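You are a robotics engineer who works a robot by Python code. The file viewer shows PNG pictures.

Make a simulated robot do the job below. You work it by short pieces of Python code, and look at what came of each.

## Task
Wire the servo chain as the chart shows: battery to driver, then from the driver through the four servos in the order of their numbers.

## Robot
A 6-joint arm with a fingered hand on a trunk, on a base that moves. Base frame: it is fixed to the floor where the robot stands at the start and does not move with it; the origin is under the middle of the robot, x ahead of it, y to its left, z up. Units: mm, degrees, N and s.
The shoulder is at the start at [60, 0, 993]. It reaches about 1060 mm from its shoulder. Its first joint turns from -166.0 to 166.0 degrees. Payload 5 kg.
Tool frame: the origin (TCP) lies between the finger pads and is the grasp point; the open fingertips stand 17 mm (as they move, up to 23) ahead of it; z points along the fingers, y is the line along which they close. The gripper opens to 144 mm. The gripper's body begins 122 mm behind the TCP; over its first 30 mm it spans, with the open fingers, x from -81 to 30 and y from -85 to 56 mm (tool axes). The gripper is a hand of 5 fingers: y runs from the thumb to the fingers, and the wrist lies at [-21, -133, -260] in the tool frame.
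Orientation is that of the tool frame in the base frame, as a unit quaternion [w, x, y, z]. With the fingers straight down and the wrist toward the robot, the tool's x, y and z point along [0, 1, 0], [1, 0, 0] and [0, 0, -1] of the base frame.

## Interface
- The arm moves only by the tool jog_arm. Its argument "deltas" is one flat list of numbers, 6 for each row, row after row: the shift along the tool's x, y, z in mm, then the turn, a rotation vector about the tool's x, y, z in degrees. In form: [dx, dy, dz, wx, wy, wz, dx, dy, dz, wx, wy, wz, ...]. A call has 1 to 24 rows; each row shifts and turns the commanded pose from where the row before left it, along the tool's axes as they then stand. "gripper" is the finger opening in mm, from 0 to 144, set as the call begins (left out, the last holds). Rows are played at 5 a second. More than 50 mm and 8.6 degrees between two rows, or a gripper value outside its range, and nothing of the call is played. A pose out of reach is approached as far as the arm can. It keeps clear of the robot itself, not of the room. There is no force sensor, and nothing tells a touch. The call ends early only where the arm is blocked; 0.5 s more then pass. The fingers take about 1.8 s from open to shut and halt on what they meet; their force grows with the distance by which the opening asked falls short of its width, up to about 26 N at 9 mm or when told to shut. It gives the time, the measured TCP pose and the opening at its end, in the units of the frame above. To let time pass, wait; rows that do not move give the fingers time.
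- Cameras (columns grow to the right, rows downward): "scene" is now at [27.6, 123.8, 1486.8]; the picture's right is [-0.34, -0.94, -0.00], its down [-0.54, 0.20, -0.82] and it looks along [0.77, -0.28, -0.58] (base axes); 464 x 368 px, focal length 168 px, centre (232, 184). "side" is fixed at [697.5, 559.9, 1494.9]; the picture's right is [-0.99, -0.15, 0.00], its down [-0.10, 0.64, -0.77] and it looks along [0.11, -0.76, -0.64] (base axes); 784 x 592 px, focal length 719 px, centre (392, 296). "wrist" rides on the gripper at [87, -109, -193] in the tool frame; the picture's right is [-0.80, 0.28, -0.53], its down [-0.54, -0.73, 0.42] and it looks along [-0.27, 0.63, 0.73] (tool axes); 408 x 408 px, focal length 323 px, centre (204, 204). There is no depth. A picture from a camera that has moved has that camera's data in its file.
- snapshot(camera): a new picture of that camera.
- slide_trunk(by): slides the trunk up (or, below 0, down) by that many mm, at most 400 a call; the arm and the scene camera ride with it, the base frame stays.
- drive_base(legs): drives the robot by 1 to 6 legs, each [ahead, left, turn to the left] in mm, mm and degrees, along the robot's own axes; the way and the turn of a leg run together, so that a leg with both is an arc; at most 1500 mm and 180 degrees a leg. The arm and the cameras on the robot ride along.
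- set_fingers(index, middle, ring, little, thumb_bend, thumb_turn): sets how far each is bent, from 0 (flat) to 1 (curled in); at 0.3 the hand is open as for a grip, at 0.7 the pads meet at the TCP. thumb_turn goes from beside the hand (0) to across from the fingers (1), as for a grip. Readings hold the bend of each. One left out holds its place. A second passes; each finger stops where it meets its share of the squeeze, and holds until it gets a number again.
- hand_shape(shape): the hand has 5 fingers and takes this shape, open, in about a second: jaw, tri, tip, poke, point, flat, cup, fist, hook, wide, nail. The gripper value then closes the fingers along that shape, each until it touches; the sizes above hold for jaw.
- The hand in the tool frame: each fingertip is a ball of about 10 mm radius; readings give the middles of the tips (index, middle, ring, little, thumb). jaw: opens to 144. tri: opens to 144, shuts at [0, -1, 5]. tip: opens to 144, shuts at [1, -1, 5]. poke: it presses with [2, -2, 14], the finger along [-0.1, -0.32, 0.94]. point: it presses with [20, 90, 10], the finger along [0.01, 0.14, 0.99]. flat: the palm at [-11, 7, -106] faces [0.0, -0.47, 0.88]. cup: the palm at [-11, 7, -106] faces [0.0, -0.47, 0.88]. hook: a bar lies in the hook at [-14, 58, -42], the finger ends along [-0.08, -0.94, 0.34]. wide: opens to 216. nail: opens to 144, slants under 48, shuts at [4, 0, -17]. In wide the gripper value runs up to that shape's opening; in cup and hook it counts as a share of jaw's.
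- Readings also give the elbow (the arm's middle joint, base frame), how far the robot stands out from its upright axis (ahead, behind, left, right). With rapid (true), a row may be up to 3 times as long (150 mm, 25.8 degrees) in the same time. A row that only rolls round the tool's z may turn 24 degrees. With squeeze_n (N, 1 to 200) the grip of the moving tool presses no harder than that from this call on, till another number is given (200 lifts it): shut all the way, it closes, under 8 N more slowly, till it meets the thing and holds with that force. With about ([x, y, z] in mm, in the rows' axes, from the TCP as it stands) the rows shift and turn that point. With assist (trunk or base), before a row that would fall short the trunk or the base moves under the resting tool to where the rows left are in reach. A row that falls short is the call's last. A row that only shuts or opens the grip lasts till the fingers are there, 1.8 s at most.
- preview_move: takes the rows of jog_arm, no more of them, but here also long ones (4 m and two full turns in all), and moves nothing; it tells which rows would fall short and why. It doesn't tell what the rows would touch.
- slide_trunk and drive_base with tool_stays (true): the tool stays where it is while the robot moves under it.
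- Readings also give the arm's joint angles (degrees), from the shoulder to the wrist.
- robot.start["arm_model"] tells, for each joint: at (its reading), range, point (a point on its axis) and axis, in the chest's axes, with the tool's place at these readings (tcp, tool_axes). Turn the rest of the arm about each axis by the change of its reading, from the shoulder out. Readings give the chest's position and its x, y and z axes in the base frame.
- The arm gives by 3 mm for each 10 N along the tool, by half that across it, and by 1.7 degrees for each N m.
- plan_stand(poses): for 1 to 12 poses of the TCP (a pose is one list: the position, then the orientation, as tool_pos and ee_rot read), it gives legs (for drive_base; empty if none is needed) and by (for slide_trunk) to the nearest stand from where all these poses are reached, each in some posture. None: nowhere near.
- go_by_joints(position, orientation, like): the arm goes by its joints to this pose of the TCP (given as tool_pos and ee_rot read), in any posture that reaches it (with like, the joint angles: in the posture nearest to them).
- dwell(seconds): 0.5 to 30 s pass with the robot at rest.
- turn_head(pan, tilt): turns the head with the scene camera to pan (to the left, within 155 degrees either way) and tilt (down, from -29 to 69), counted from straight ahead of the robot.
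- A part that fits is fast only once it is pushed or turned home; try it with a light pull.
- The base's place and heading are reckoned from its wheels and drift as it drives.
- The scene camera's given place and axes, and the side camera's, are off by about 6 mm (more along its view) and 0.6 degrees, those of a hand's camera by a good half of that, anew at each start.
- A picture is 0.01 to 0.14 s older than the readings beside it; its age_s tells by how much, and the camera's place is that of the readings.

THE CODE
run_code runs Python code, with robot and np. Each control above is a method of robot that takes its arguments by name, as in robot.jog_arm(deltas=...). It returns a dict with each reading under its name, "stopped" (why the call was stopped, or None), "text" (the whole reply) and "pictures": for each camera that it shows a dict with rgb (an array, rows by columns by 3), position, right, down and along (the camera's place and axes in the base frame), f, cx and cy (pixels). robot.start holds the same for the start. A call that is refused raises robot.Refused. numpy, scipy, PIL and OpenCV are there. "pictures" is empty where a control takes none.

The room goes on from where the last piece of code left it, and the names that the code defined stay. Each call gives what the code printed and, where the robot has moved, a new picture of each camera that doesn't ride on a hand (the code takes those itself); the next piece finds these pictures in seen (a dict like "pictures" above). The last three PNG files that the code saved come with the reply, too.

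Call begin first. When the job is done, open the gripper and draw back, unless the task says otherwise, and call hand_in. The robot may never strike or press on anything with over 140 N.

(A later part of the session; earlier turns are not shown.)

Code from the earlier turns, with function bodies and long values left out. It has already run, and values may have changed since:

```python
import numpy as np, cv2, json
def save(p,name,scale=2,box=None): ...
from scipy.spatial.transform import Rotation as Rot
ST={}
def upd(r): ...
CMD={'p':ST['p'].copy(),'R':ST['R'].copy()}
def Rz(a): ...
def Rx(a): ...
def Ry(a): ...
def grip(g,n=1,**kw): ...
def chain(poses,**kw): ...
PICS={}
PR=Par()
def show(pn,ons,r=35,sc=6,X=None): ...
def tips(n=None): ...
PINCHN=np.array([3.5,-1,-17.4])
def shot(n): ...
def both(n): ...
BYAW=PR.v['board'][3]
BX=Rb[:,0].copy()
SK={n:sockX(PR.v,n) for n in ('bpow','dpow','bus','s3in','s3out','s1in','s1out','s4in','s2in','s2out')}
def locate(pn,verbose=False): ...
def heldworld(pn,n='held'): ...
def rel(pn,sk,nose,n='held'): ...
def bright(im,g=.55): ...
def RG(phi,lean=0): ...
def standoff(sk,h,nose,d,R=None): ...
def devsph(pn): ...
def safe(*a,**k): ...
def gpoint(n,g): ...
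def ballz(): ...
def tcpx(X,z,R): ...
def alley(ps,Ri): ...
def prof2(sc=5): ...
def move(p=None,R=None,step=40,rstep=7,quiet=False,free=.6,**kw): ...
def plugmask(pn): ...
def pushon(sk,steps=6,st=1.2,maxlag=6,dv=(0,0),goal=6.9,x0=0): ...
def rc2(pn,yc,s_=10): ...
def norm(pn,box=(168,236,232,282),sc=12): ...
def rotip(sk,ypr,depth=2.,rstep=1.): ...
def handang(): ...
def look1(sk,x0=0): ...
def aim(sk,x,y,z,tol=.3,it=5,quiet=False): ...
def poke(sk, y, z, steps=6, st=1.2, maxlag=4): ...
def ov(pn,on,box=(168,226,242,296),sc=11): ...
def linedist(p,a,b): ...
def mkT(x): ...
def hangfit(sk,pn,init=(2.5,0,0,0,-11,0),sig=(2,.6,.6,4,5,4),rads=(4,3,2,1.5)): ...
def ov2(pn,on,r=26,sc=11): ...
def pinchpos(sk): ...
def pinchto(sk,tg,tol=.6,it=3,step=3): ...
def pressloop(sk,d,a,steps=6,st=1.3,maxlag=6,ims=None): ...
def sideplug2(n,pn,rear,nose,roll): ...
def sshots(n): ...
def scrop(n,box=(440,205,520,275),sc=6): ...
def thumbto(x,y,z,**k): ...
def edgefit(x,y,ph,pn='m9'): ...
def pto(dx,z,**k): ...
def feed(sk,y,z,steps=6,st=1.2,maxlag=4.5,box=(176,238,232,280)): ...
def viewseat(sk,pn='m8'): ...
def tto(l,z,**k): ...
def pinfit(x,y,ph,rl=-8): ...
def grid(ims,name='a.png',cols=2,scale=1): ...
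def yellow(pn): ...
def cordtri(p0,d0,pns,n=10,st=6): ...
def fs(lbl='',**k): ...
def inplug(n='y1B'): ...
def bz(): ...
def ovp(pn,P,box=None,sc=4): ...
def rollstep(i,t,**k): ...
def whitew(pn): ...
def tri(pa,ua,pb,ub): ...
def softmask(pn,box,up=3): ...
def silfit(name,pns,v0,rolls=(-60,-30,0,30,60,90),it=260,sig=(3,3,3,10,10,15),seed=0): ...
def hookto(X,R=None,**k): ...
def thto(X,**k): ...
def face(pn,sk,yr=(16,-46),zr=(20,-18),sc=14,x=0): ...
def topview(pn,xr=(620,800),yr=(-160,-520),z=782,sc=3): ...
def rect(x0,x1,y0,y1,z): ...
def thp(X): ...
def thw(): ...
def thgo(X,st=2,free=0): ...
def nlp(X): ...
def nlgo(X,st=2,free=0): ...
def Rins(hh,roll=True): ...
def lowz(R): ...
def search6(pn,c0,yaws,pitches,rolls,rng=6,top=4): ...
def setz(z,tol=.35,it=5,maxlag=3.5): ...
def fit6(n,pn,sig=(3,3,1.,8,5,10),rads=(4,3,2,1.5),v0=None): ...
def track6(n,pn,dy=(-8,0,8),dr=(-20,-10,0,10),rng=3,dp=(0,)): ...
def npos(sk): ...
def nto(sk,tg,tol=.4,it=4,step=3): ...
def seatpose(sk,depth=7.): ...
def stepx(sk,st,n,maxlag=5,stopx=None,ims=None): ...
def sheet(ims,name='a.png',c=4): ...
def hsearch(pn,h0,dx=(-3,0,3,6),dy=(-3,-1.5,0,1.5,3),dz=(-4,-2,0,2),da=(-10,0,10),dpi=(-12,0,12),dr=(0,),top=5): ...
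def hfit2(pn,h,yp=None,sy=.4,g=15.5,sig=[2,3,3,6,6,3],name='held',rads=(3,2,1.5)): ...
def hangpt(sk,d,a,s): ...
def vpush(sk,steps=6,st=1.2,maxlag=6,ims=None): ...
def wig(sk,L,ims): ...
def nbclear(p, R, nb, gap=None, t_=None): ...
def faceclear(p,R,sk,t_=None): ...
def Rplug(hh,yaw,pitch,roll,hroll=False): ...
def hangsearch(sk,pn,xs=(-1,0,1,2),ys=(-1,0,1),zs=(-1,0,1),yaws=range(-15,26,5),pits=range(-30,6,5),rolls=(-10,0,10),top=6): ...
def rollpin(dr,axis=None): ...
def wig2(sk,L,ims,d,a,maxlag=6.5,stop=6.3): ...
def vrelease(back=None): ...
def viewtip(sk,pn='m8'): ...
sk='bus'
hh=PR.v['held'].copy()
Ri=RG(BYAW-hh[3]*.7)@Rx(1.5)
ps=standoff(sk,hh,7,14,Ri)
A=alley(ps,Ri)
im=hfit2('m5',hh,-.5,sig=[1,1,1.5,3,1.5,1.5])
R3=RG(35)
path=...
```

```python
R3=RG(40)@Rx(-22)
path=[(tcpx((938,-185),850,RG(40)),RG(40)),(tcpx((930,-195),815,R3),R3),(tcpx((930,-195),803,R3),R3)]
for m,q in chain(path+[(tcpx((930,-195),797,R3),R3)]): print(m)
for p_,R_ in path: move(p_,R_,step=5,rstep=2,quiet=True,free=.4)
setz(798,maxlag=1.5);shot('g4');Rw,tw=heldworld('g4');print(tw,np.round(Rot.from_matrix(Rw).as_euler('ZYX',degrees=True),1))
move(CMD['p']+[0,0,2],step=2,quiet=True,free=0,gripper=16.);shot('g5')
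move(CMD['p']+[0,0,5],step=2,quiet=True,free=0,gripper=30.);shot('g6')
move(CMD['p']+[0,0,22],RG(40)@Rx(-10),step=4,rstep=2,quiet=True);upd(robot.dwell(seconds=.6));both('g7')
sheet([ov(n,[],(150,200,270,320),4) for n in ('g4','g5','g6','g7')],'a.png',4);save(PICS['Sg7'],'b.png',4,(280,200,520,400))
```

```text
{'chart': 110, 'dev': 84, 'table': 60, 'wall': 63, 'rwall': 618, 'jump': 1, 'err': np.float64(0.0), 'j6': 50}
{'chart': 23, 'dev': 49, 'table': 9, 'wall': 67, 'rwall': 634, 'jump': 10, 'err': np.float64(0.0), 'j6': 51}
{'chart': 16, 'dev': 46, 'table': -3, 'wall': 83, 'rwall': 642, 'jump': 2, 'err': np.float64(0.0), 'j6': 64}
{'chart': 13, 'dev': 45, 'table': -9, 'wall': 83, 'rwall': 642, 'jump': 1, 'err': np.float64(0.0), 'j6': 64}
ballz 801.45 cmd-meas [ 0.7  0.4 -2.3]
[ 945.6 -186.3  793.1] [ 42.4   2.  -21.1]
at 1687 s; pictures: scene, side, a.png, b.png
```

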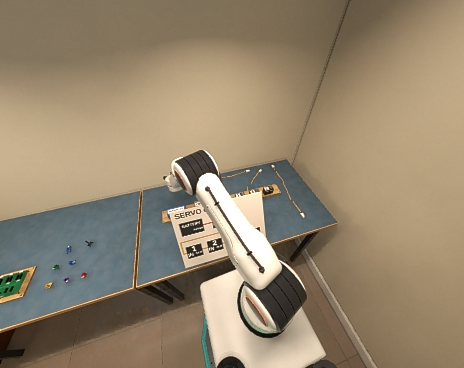

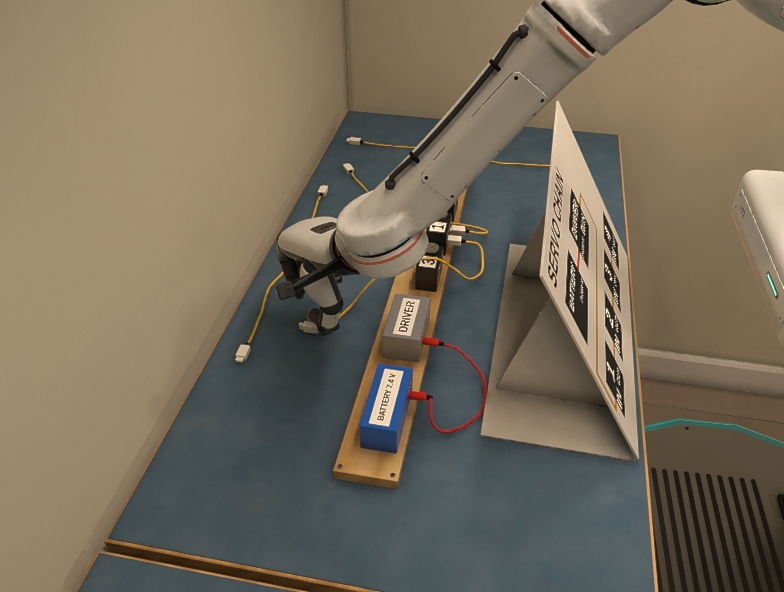

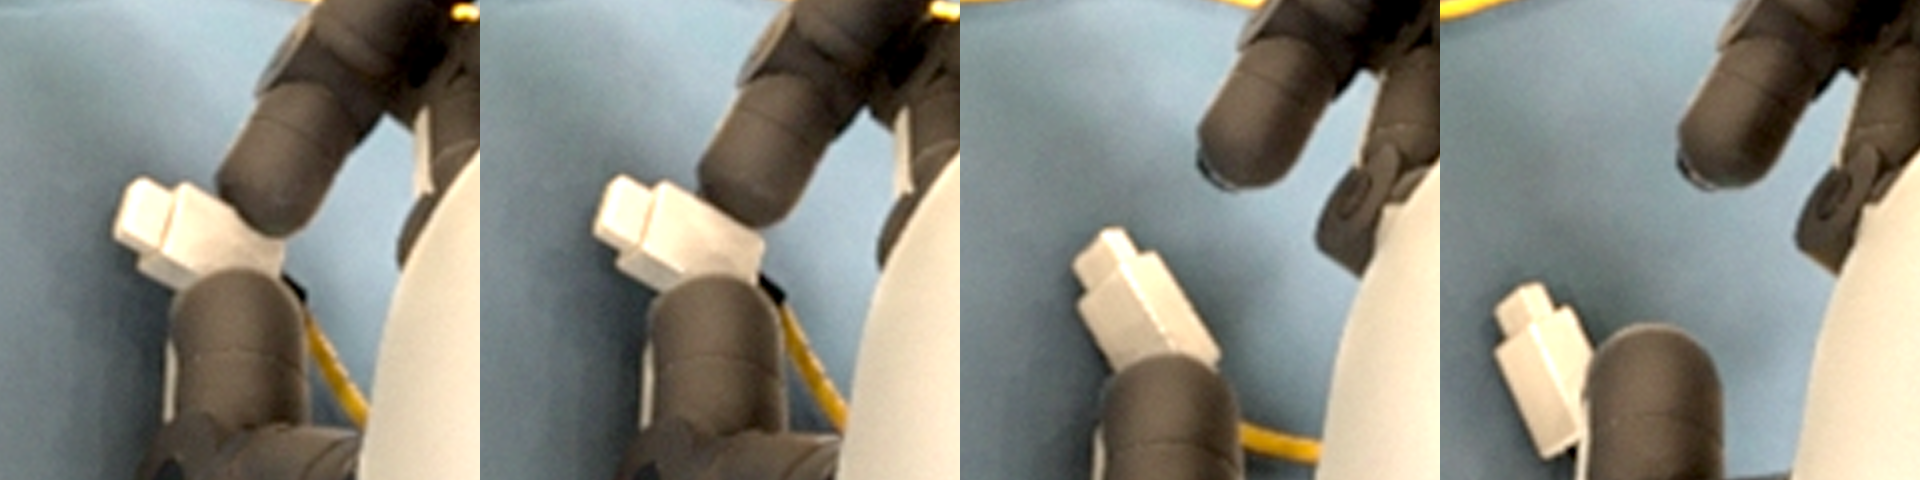

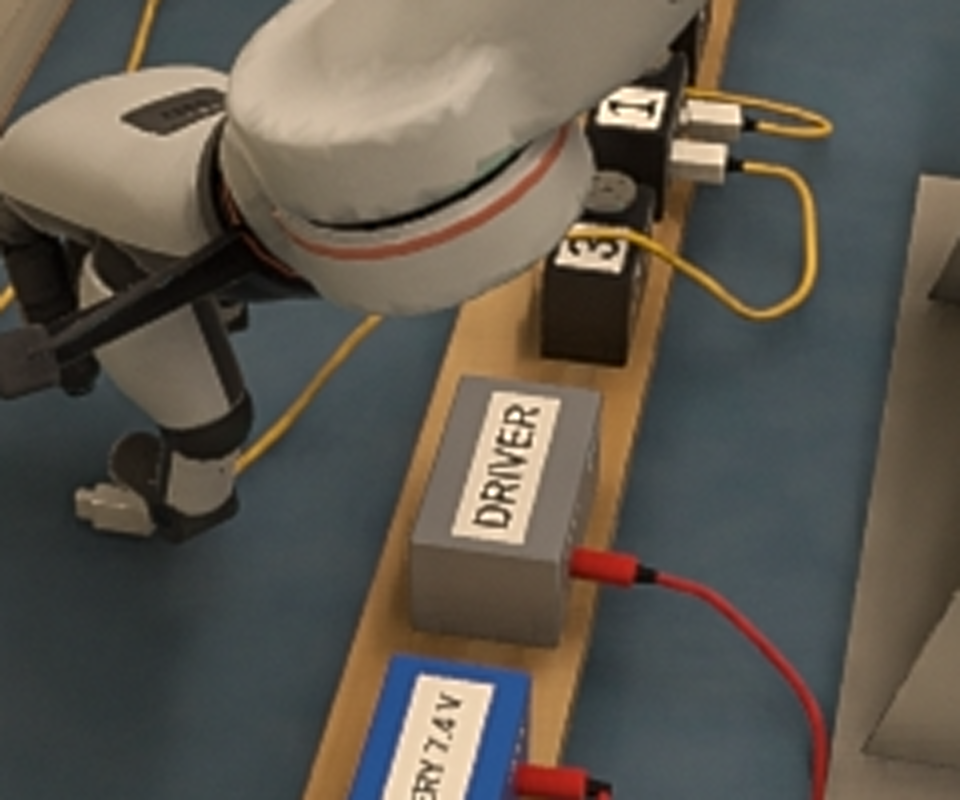

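```python
move(CMD['p']+[0,0,15],RG(30),step=6,rstep=4,quiet=True);grip(40,n=2)
R=RG(8);safe([(tcpx((915,-190),835,R),R)],cl=6,step=10,rstep=4);both('j0')
L=search6('j0',(940,-185),range(-16,30,8),(0,),range(60,130,15),12)
v=fit6('t6','j0',v0=L[0][1:],rads=(3,2,1.5));print(np.round(L[0],1),np.round(v,1));save(bright(show('j0',['t6'],70,6),.8),'a.png',1);save(PICS['Sj0'],'c.png',4,(280,200,520,400))
```

```text
at [ 911.3 -191.4  817. ] err [-0.4  0.1 -0.6] [ 0.1 -0.3  0.1] gap 39.3 J [-17.8, 63.3, 0.0, 64.4, -62.5, 77.1, 99.7]
[ 635.   938.9 -195.5  787.1   -8.     0.    90. ] [ 939.4 -194.4  787.7   -3.9    1.1   93.1]
at 1690 s; pictures: scene, side, a.png, c.png
```

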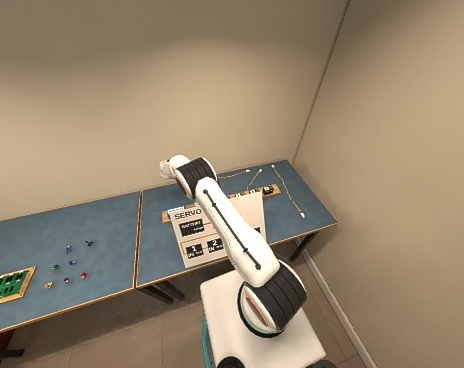

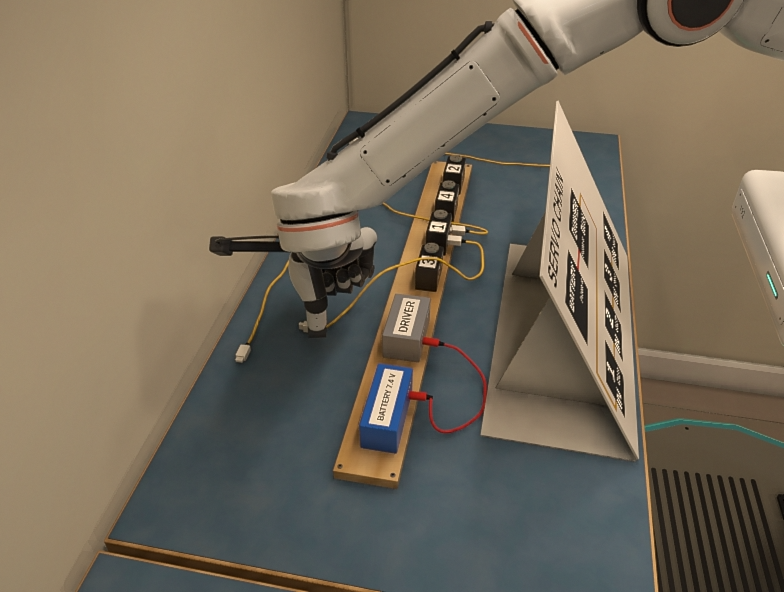

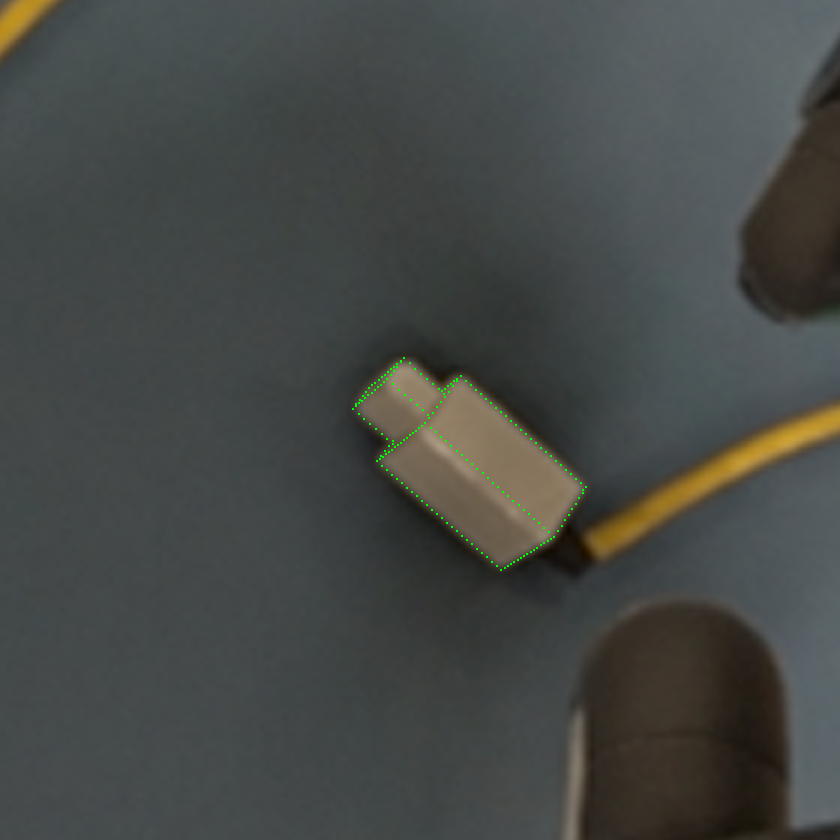

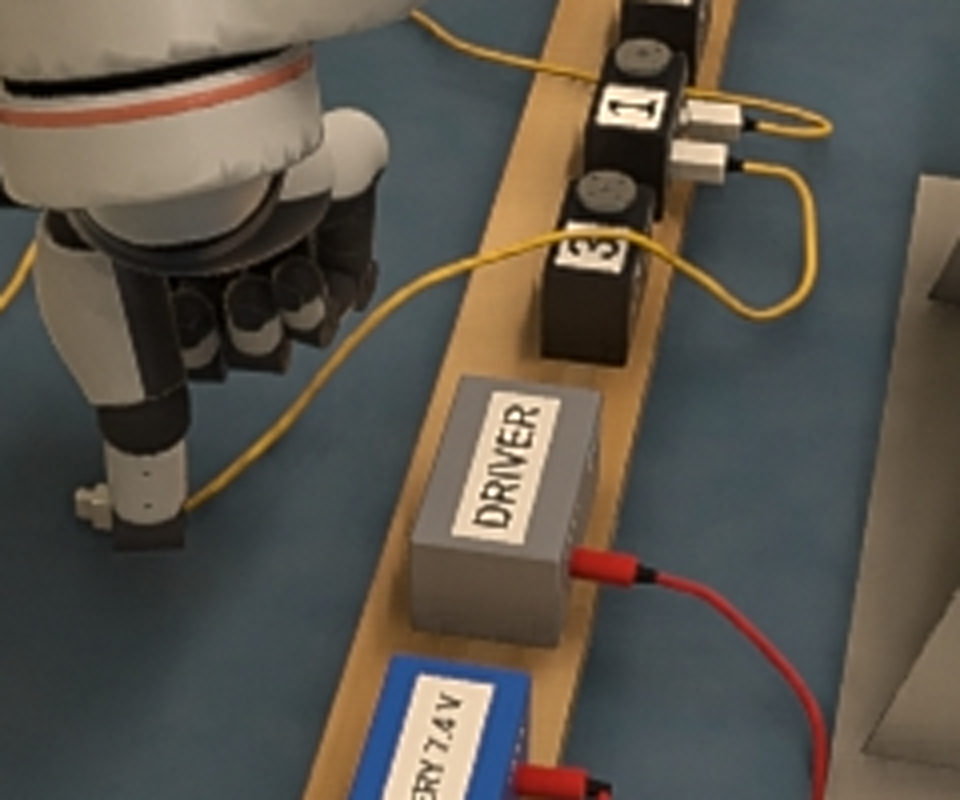

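```python
v=PR.v['t6'];R=RG(14);c=gpoint('t6',10);lf=Rz(v[3])@[0,1,0]
ti=tips()[0]-PINCHN;off=R@ti;off[2]=0   # index ball relative to the pinch centre
def idxat(X,z): return tcpx(X-off,z,R)
X0=c-lf*16.5
print(chain([(idxat(X0,815),R),(idxat(X0,802),R),(idxat(X0+lf*20,805),R)]))
safe([(idxat(X0,815),R)],cl=6,step=8,rstep=3)
shot('j3');v=fit6('t6','j3',rads=(3,2,1.5));print(np.round(v,1),tips().tolist());X0=gpoint('t6',10)-lf*16.5
move(idxat(X0,802.5),R,step=3,quiet=True,free=.3);setz(802.5)
ims=[]
for i,(dy,dz) in enumerate([(3,0),(2.2,.9),(2.2,1.1),(2.2,.9),(2.2,.6),(2.2,.3),(2.5,0),(3,0)]):
    move(CMD['p']+lf*dy+[0,0,dz],step=1.5,quiet=True,free=0);shot('d%d'%i);ims.append(cv2.resize(bright(PICS['d%d'%i]['rgb'][195:295,160:260],.8),(448,448),interpolation=cv2.INTER_CUBIC))
sheet(ims)
```

```text
[({'chart': 90, 'dev': 47, 'table': 25, 'wall': 59, 'rwall': 654, 'jump': 5, 'err': np.float64(0.0), 'j6': 72}, array([-18.3,  65.1,   0. ,  64.4, -63.1,  72.4,  98.9])), ({'chart': 81, 'dev': 44, 'table': 12, 'wall': 59, 'rwall': 654, 'jump': 1, 'err': np.float64(0.0), 'j6': 72}, array([-18.3,  66.6,   0. ,  63.6, -63.2,  71.8,  99.7])), ({'chart': 80, 'dev': 45, 'table': 15, 'wall': 58, 'rwall': 674, 'jump': 2, 'err': np.float64(0.0), 'j6': 74}, array([-19.9,  67.6,   0. ,  61.1, -62.9,  74.2,  98.7]))]
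at [ 915.9 -181.8  797.4] err [-1.3 -0.2 -0.2] [-0.3  0.2 -0.2] gap 39.3 J [-18.5, 65.2, 0.0, 64.1, -63.1, 73.1, 98.6]
[ 938.9 -193.6  788.    -5.6    2.7   91.2] [[3.8, 30.4, -16.1], [2.5, -32.5, -18.3]]
ballz 802.59 cmd-meas [ 0.5  0.  -0.1]
at 1699 s; pictures: scene, side, a.png
```

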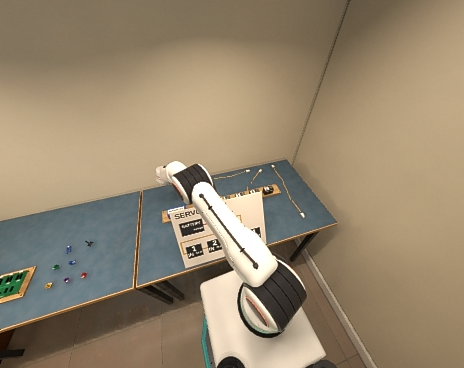

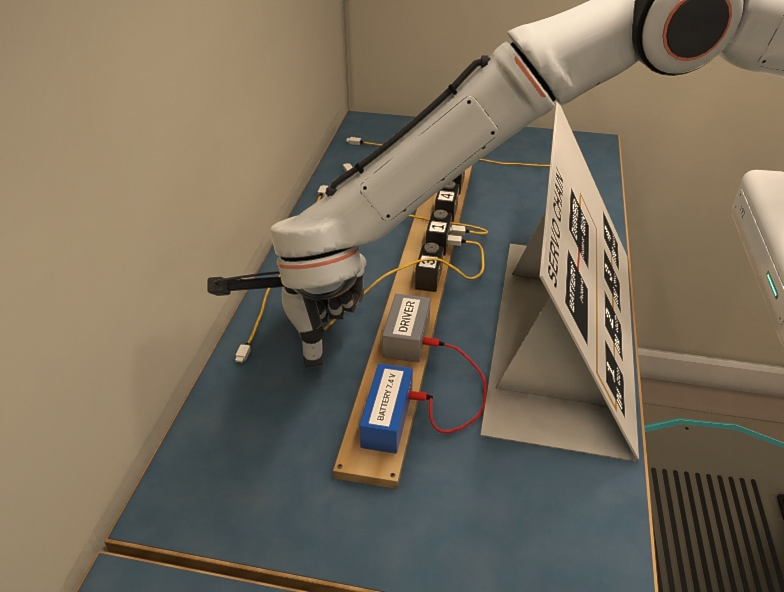

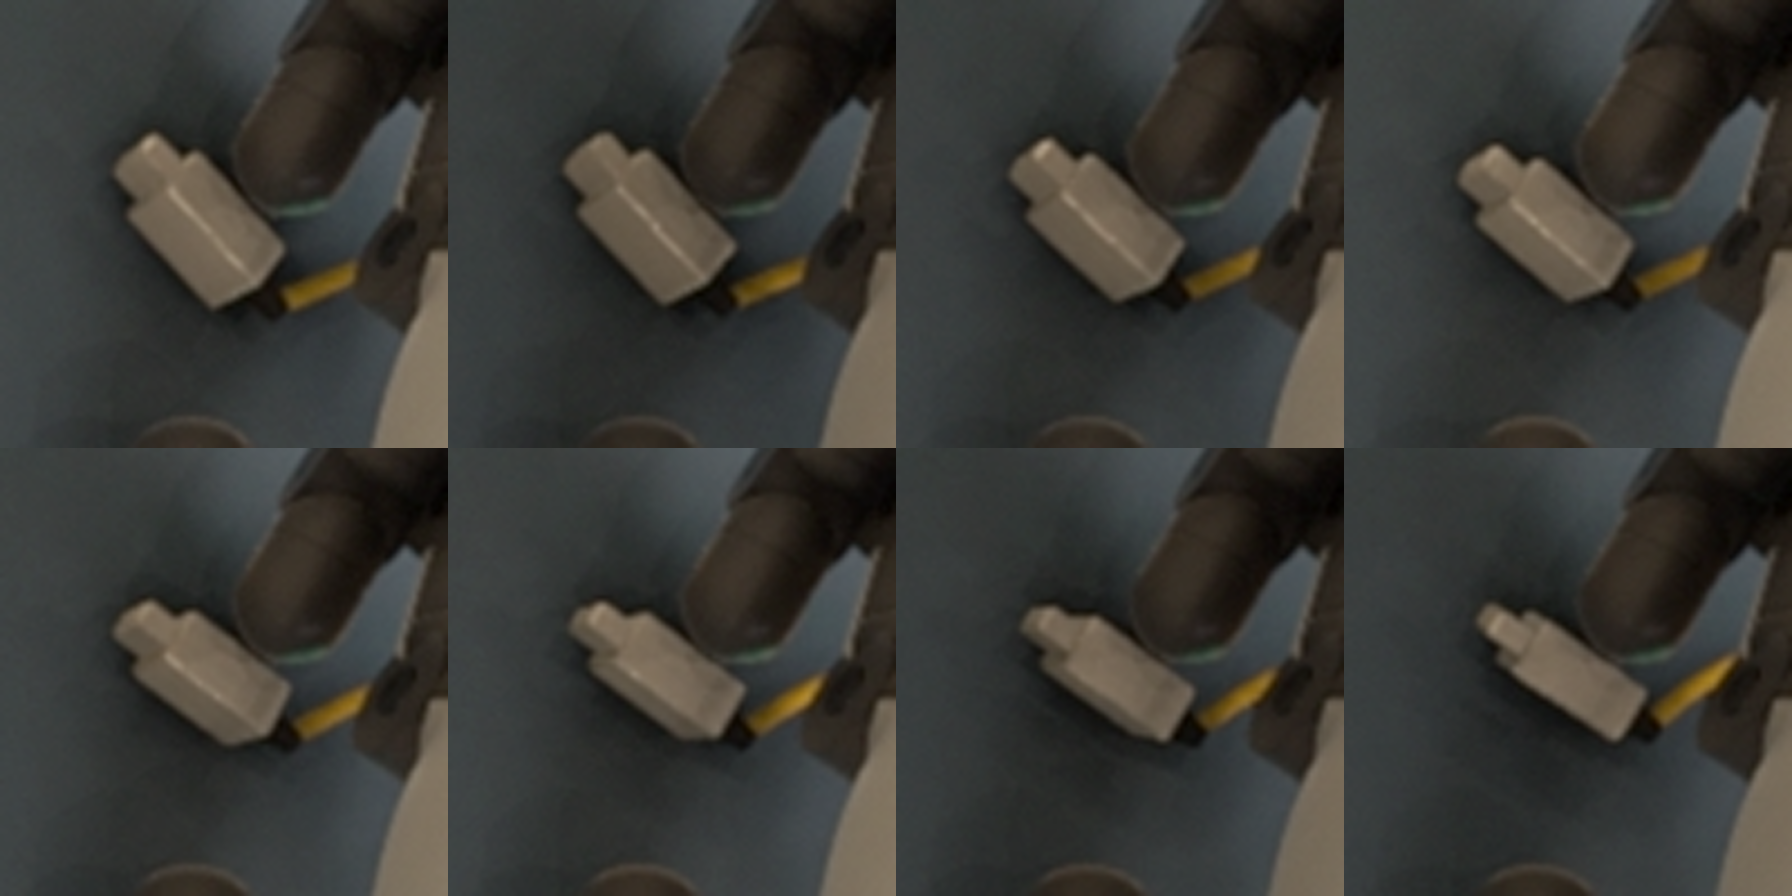

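```python
ims=[]
for i,(dy,dz) in enumerate([(2.5,0),(2.5,-.3),(2.5,-.5),(2.5,-.8)]):
    move(CMD['p']+lf*dy+[0,0,dz],step=1.5,quiet=True,free=0);shot('d%d'%i);ims.append(cv2.resize(bright(PICS['d%d'%i]['rgb'][195:295,160:260],.8),(448,448),interpolation=cv2.INTER_CUBIC))
sheet(ims);print(ballz())
```

```text
806.2864539224997
at 1702 s; pictures: scene, side, a.png
```

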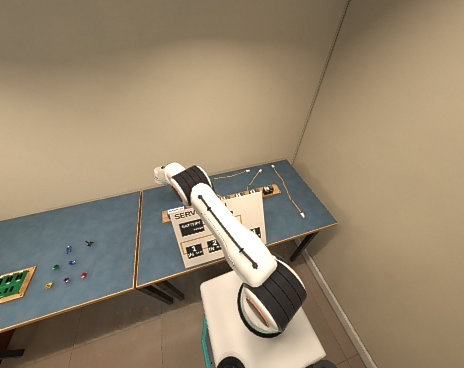

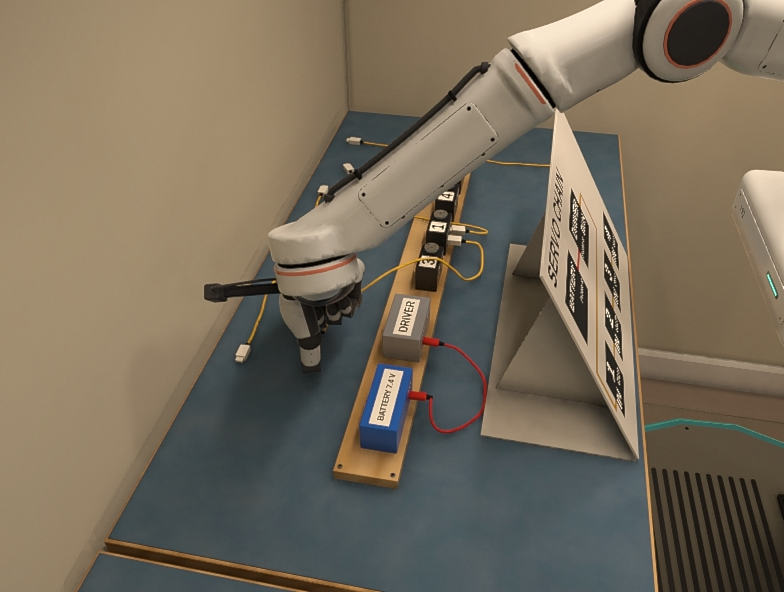

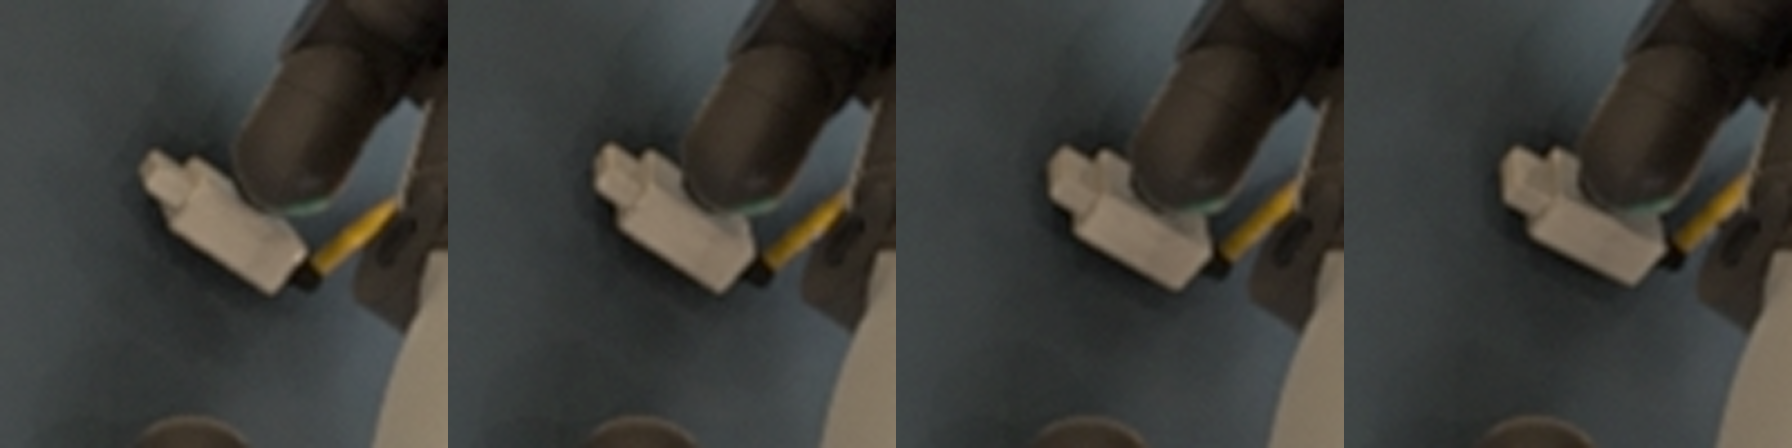

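```python
ims=[]
for i,(dy,dz) in enumerate([(2,-2),(1.5,-2)]):
    move(CMD['p']+lf*dy+[0,0,dz],step=1.5,quiet=True,free=0);shot('d%d'%i);ims.append(cv2.resize(bright(PICS['d%d'%i]['rgb'][195:295,160:260],.8),(448,448),interpolation=cv2.INTER_CUBIC))
move(CMD['p']+[0,0,20],step=2,quiet=True);move(CMD['p']+[-10,-25,5],step=6,quiet=True);upd(robot.dwell(seconds=.6));both('j4')
L=search6('j4',(928,-175),range(-8,50,8),(0,),range(-15,100,15),12)
v=fit6('t6','j4',v0=L[0][1:],rads=(3,2,1.5));print(np.round(L[0],1),np.round(v,1));save(bright(show('j4',['t6'],70,6),.8),'b.png',1);sheet(ims,'a.png',2);save(PICS['Sj4'],'c.png',4,(280,200,520,400))
```

```text
[ 563.   933.4 -176.9  787.1   40.     0.    90. ] [ 934.3 -176.   787.    40.2    0.9   93.8]
at 1708 s; pictures: scene, side, b.png, a.png, c.png
```

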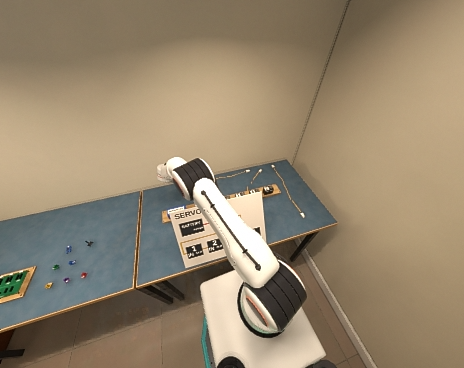

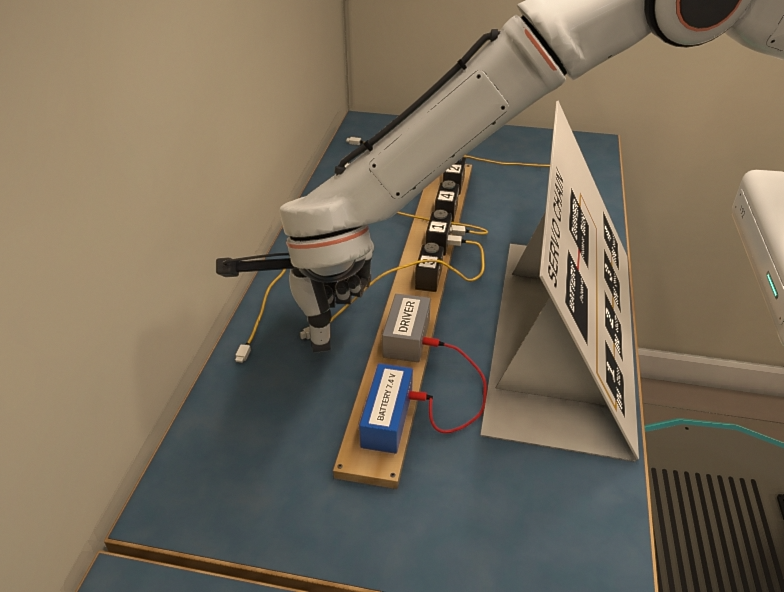

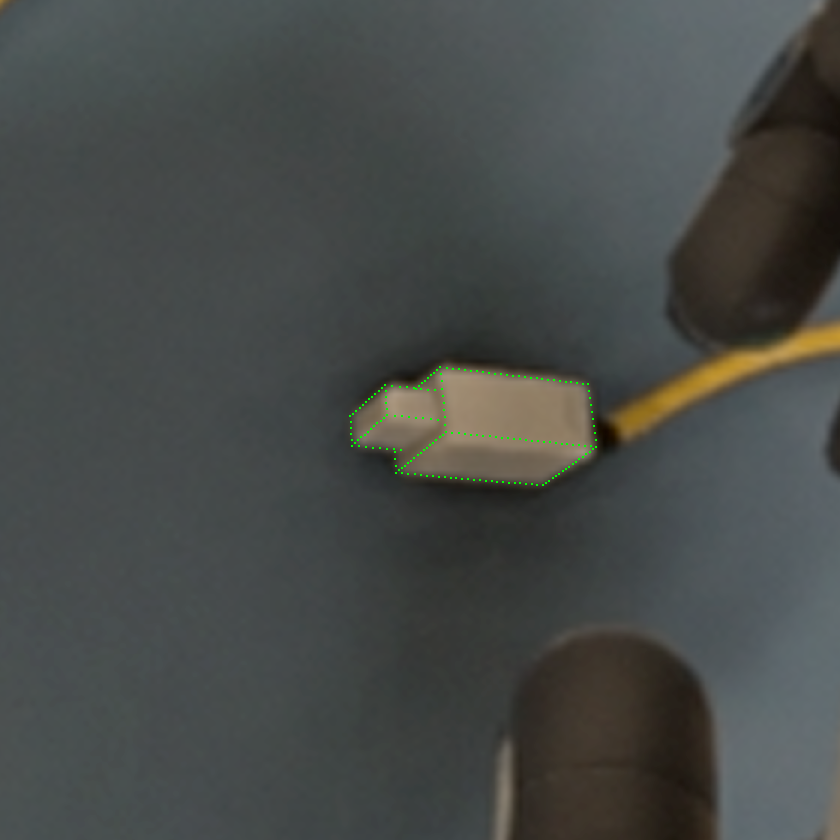

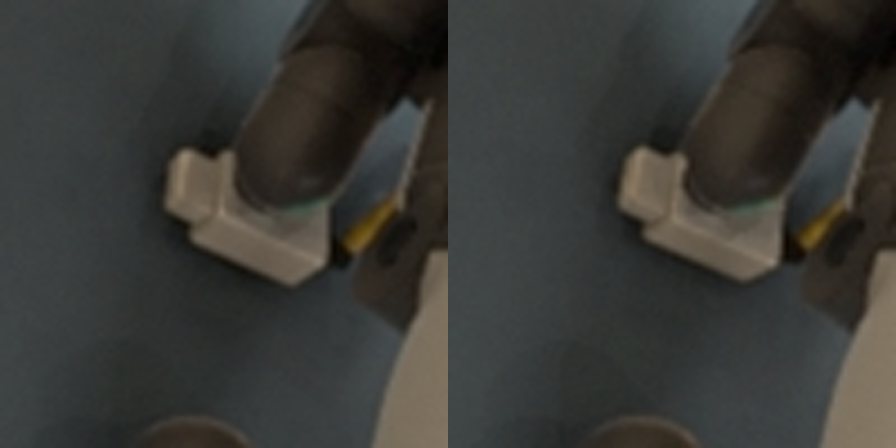

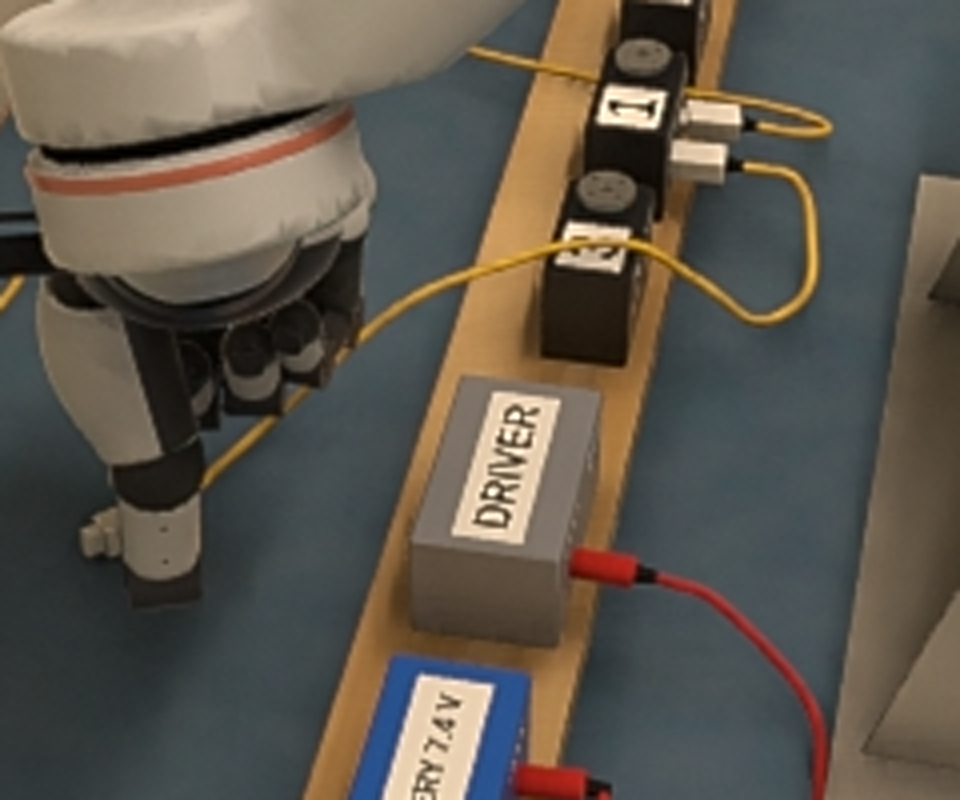

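```python
v=PR.v['t6'];R=RG(v[3]);c=gpoint('t6',10);lf=Rz(v[3])@[0,1,0]
safe([(tcpx(c-lf*10,835,R),R),(tcpx(c-lf*10,815,R),R)],cl=6,step=12,rstep=5)
shot('j3');v=fit6('t6','j3',rads=(3,2,1.5));print(np.round(v,1),tips().tolist());c=gpoint('t6',10)
move(tcpx(c-lf*12,801.5,R),R,step=3,quiet=True,free=.3);setz(801.5)
ims=[]
for i,(dy,dz) in enumerate([(3,0),(2.2,.9),(2.2,1.1),(2.2,.9),(2.2,.6),(2.2,.3),(2.5,0),(3,0)]):
    move(CMD['p']-lf*dy+[0,0,dz],step=1.5,quiet=True,free=0);shot('d%d'%i);ims.append(cv2.resize(bright(PICS['d%d'%i]['rgb'][215:315,140:240],.8),(448,448),interpolation=cv2.INTER_CUBIC))
sheet(ims)
move(CMD['p']+[0,0,18]+lf*14-Rz(v[3])@[8,0,0],step=4,quiet=True);upd(robot.dwell(seconds=.6));both('j4')
c=gpoint('t6',11)-lf*9
L=search6('j4',c[:2],np.arange(-24,32,8)+v[3],(0,),range(90,200,15),9)
v=fit6('t6','j4',v0=L[0][1:],rads=(3,2,1.5));print(np.round(L[0],1),np.round(v,1));save(bright(show('j4',['t6'],60,7),.8),'b.png',1)
```

```text
at [ 929.1 -192.7  797.6] err [-2.   0.4  0. ] [ 0.  -0.1 -0.1] gap 39.4 J [-15.3, 57.9, 0.0, 78.7, -68.8, 47.5, 96.0]
[ 933.3 -176.1  787.3   39.     4.2   93.2] [[3.8, 30.4, -16.1], [2.5, -32.5, -18.3]]
ballz 801.21 cmd-meas [-1.2  0.2 -0. ]
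[ 592.   933.9 -180.9  787.1   55.     0.    90. ] [ 932.8 -181.1  787.1   57.    -4.4   95.9]
at 1722 s; pictures: scene, side, a.png, b.png
```

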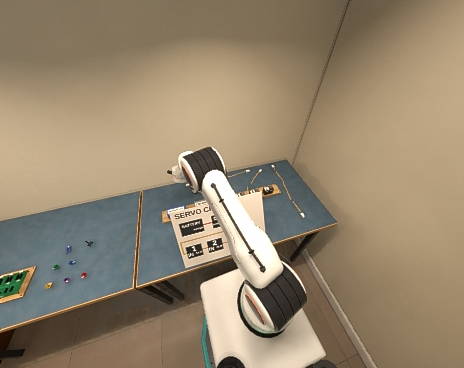

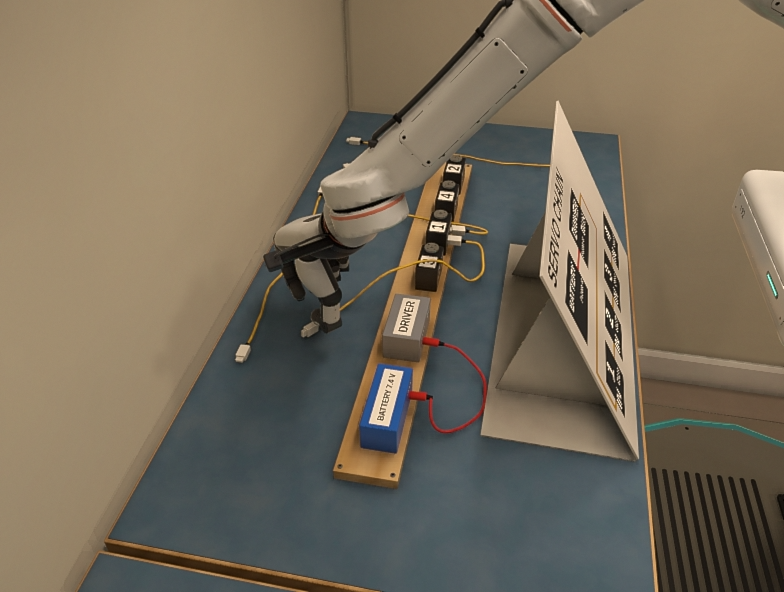

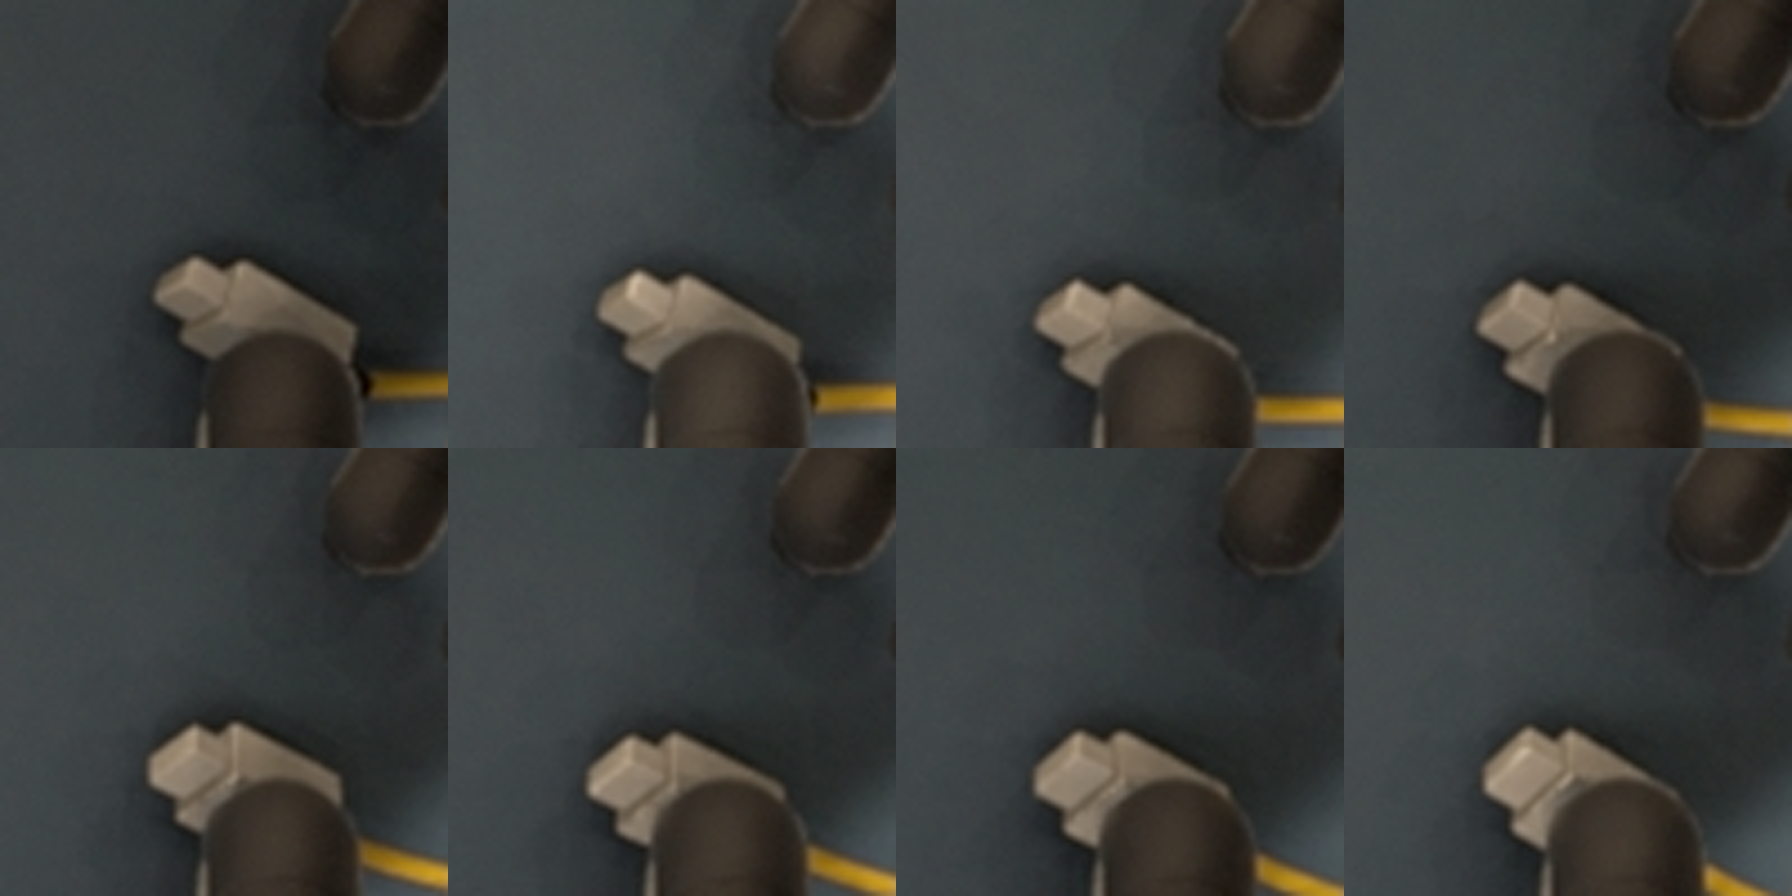

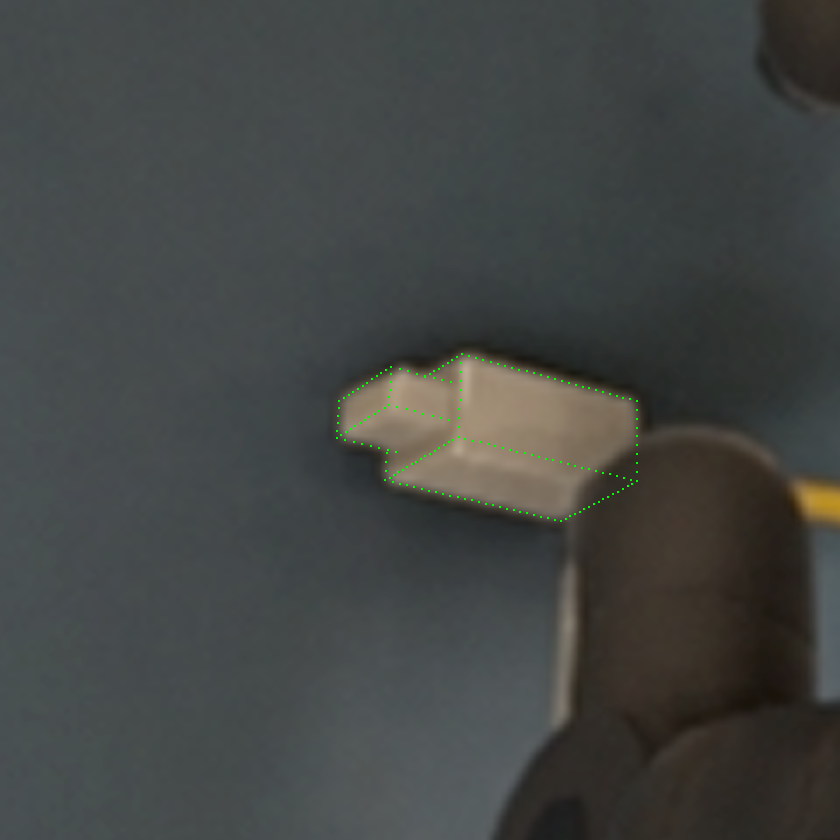

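```python
grip(22,n=2,squeeze_n=7)
v=PR.v['t6'];R=RG(v[3]);move(tcpx(gpoint('t6',18),815,R),R,step=6,rstep=4,quiet=True)
shot('j3');v=fit6('t6','j3',rads=(3,2,1.5));print(np.round(v,1));R=RG(v[3]);c=gpoint('t6',12)
move(tcpx(c,806,R),R,step=5,quiet=True,free=.5);move(tcpx(c,792.5,R),R,step=2.5,quiet=True,free=0);print(ballz())
r=grip(0,n=1,squeeze_n=8);r=grip(0,n=4);print(r['finger_gap'],tips().tolist())
move(CMD['p']+[0,0,14],step=3,quiet=True,free=0);shot('g1');im=hfit2('g1',[15.5,0,12,0,0,90],None,sig=[2,2,2,6,6,5])
B0=SK['s1in']-BX*28
path=[(tcpx((900,-190),900,RG(50,-5)),RG(50,-5)),(tcpx((850,-170),1010,RG(50,-15)),RG(50,-15))]
for (p_,R_),(m,q) in zip(path,chain(path)): print(m,q,np.linalg.norm(p_+R_@[-12.5,0,-12]-B0))
safe(path,cl=6,step=8,rstep=3);both('l0')
sheet([im,ov('l0',[],(160,226,242,296),9)],'a.png',2);save(PICS['Sl0'],'b.png',3,(280,100,560,400))
```

```text
[ 933.9 -179.1  789.1   59.3  -10.1   93.1]
792.4947542676356
6.0 [[4.7, 10.8, -15.6], [3.3, -15.5, -18.1]]
  held@ g1 [14.7, -1.1, 12.0, 0.7, -3.6, 92.1] +- [0.5, 0.7, 1.1, 1.0, 1.1, 1.2] gap 6.0
{'chart': 82, 'dev': 50, 'table': 40, 'wall': 69, 'rwall': 614, 'jump': 4, 'err': np.float64(0.0), 'j6': 31} [-13.4  40.8   0.   97.1 -71.8  34.2  99.2] 270.0433816356863
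{'chart': 115, 'dev': 82, 'table': 132, 'wall': 106, 'rwall': 589, 'jump': 4, 'err': np.float64(0.0), 'j6': 28} [-14.1  21.    0.  112.5 -68.4  28.4 103.9] 308.02999773519866
at [ 851.3 -169.8  991.7] err [-0.2 -0.  -0.6] [-0.3  0.3 -0.4] gap 6.0 J [-14.4, 21.1, 0.0, 112.0, -67.5, 29.3, 102.8]
at 1738 s; pictures: scene, side, a.png, b.png
```

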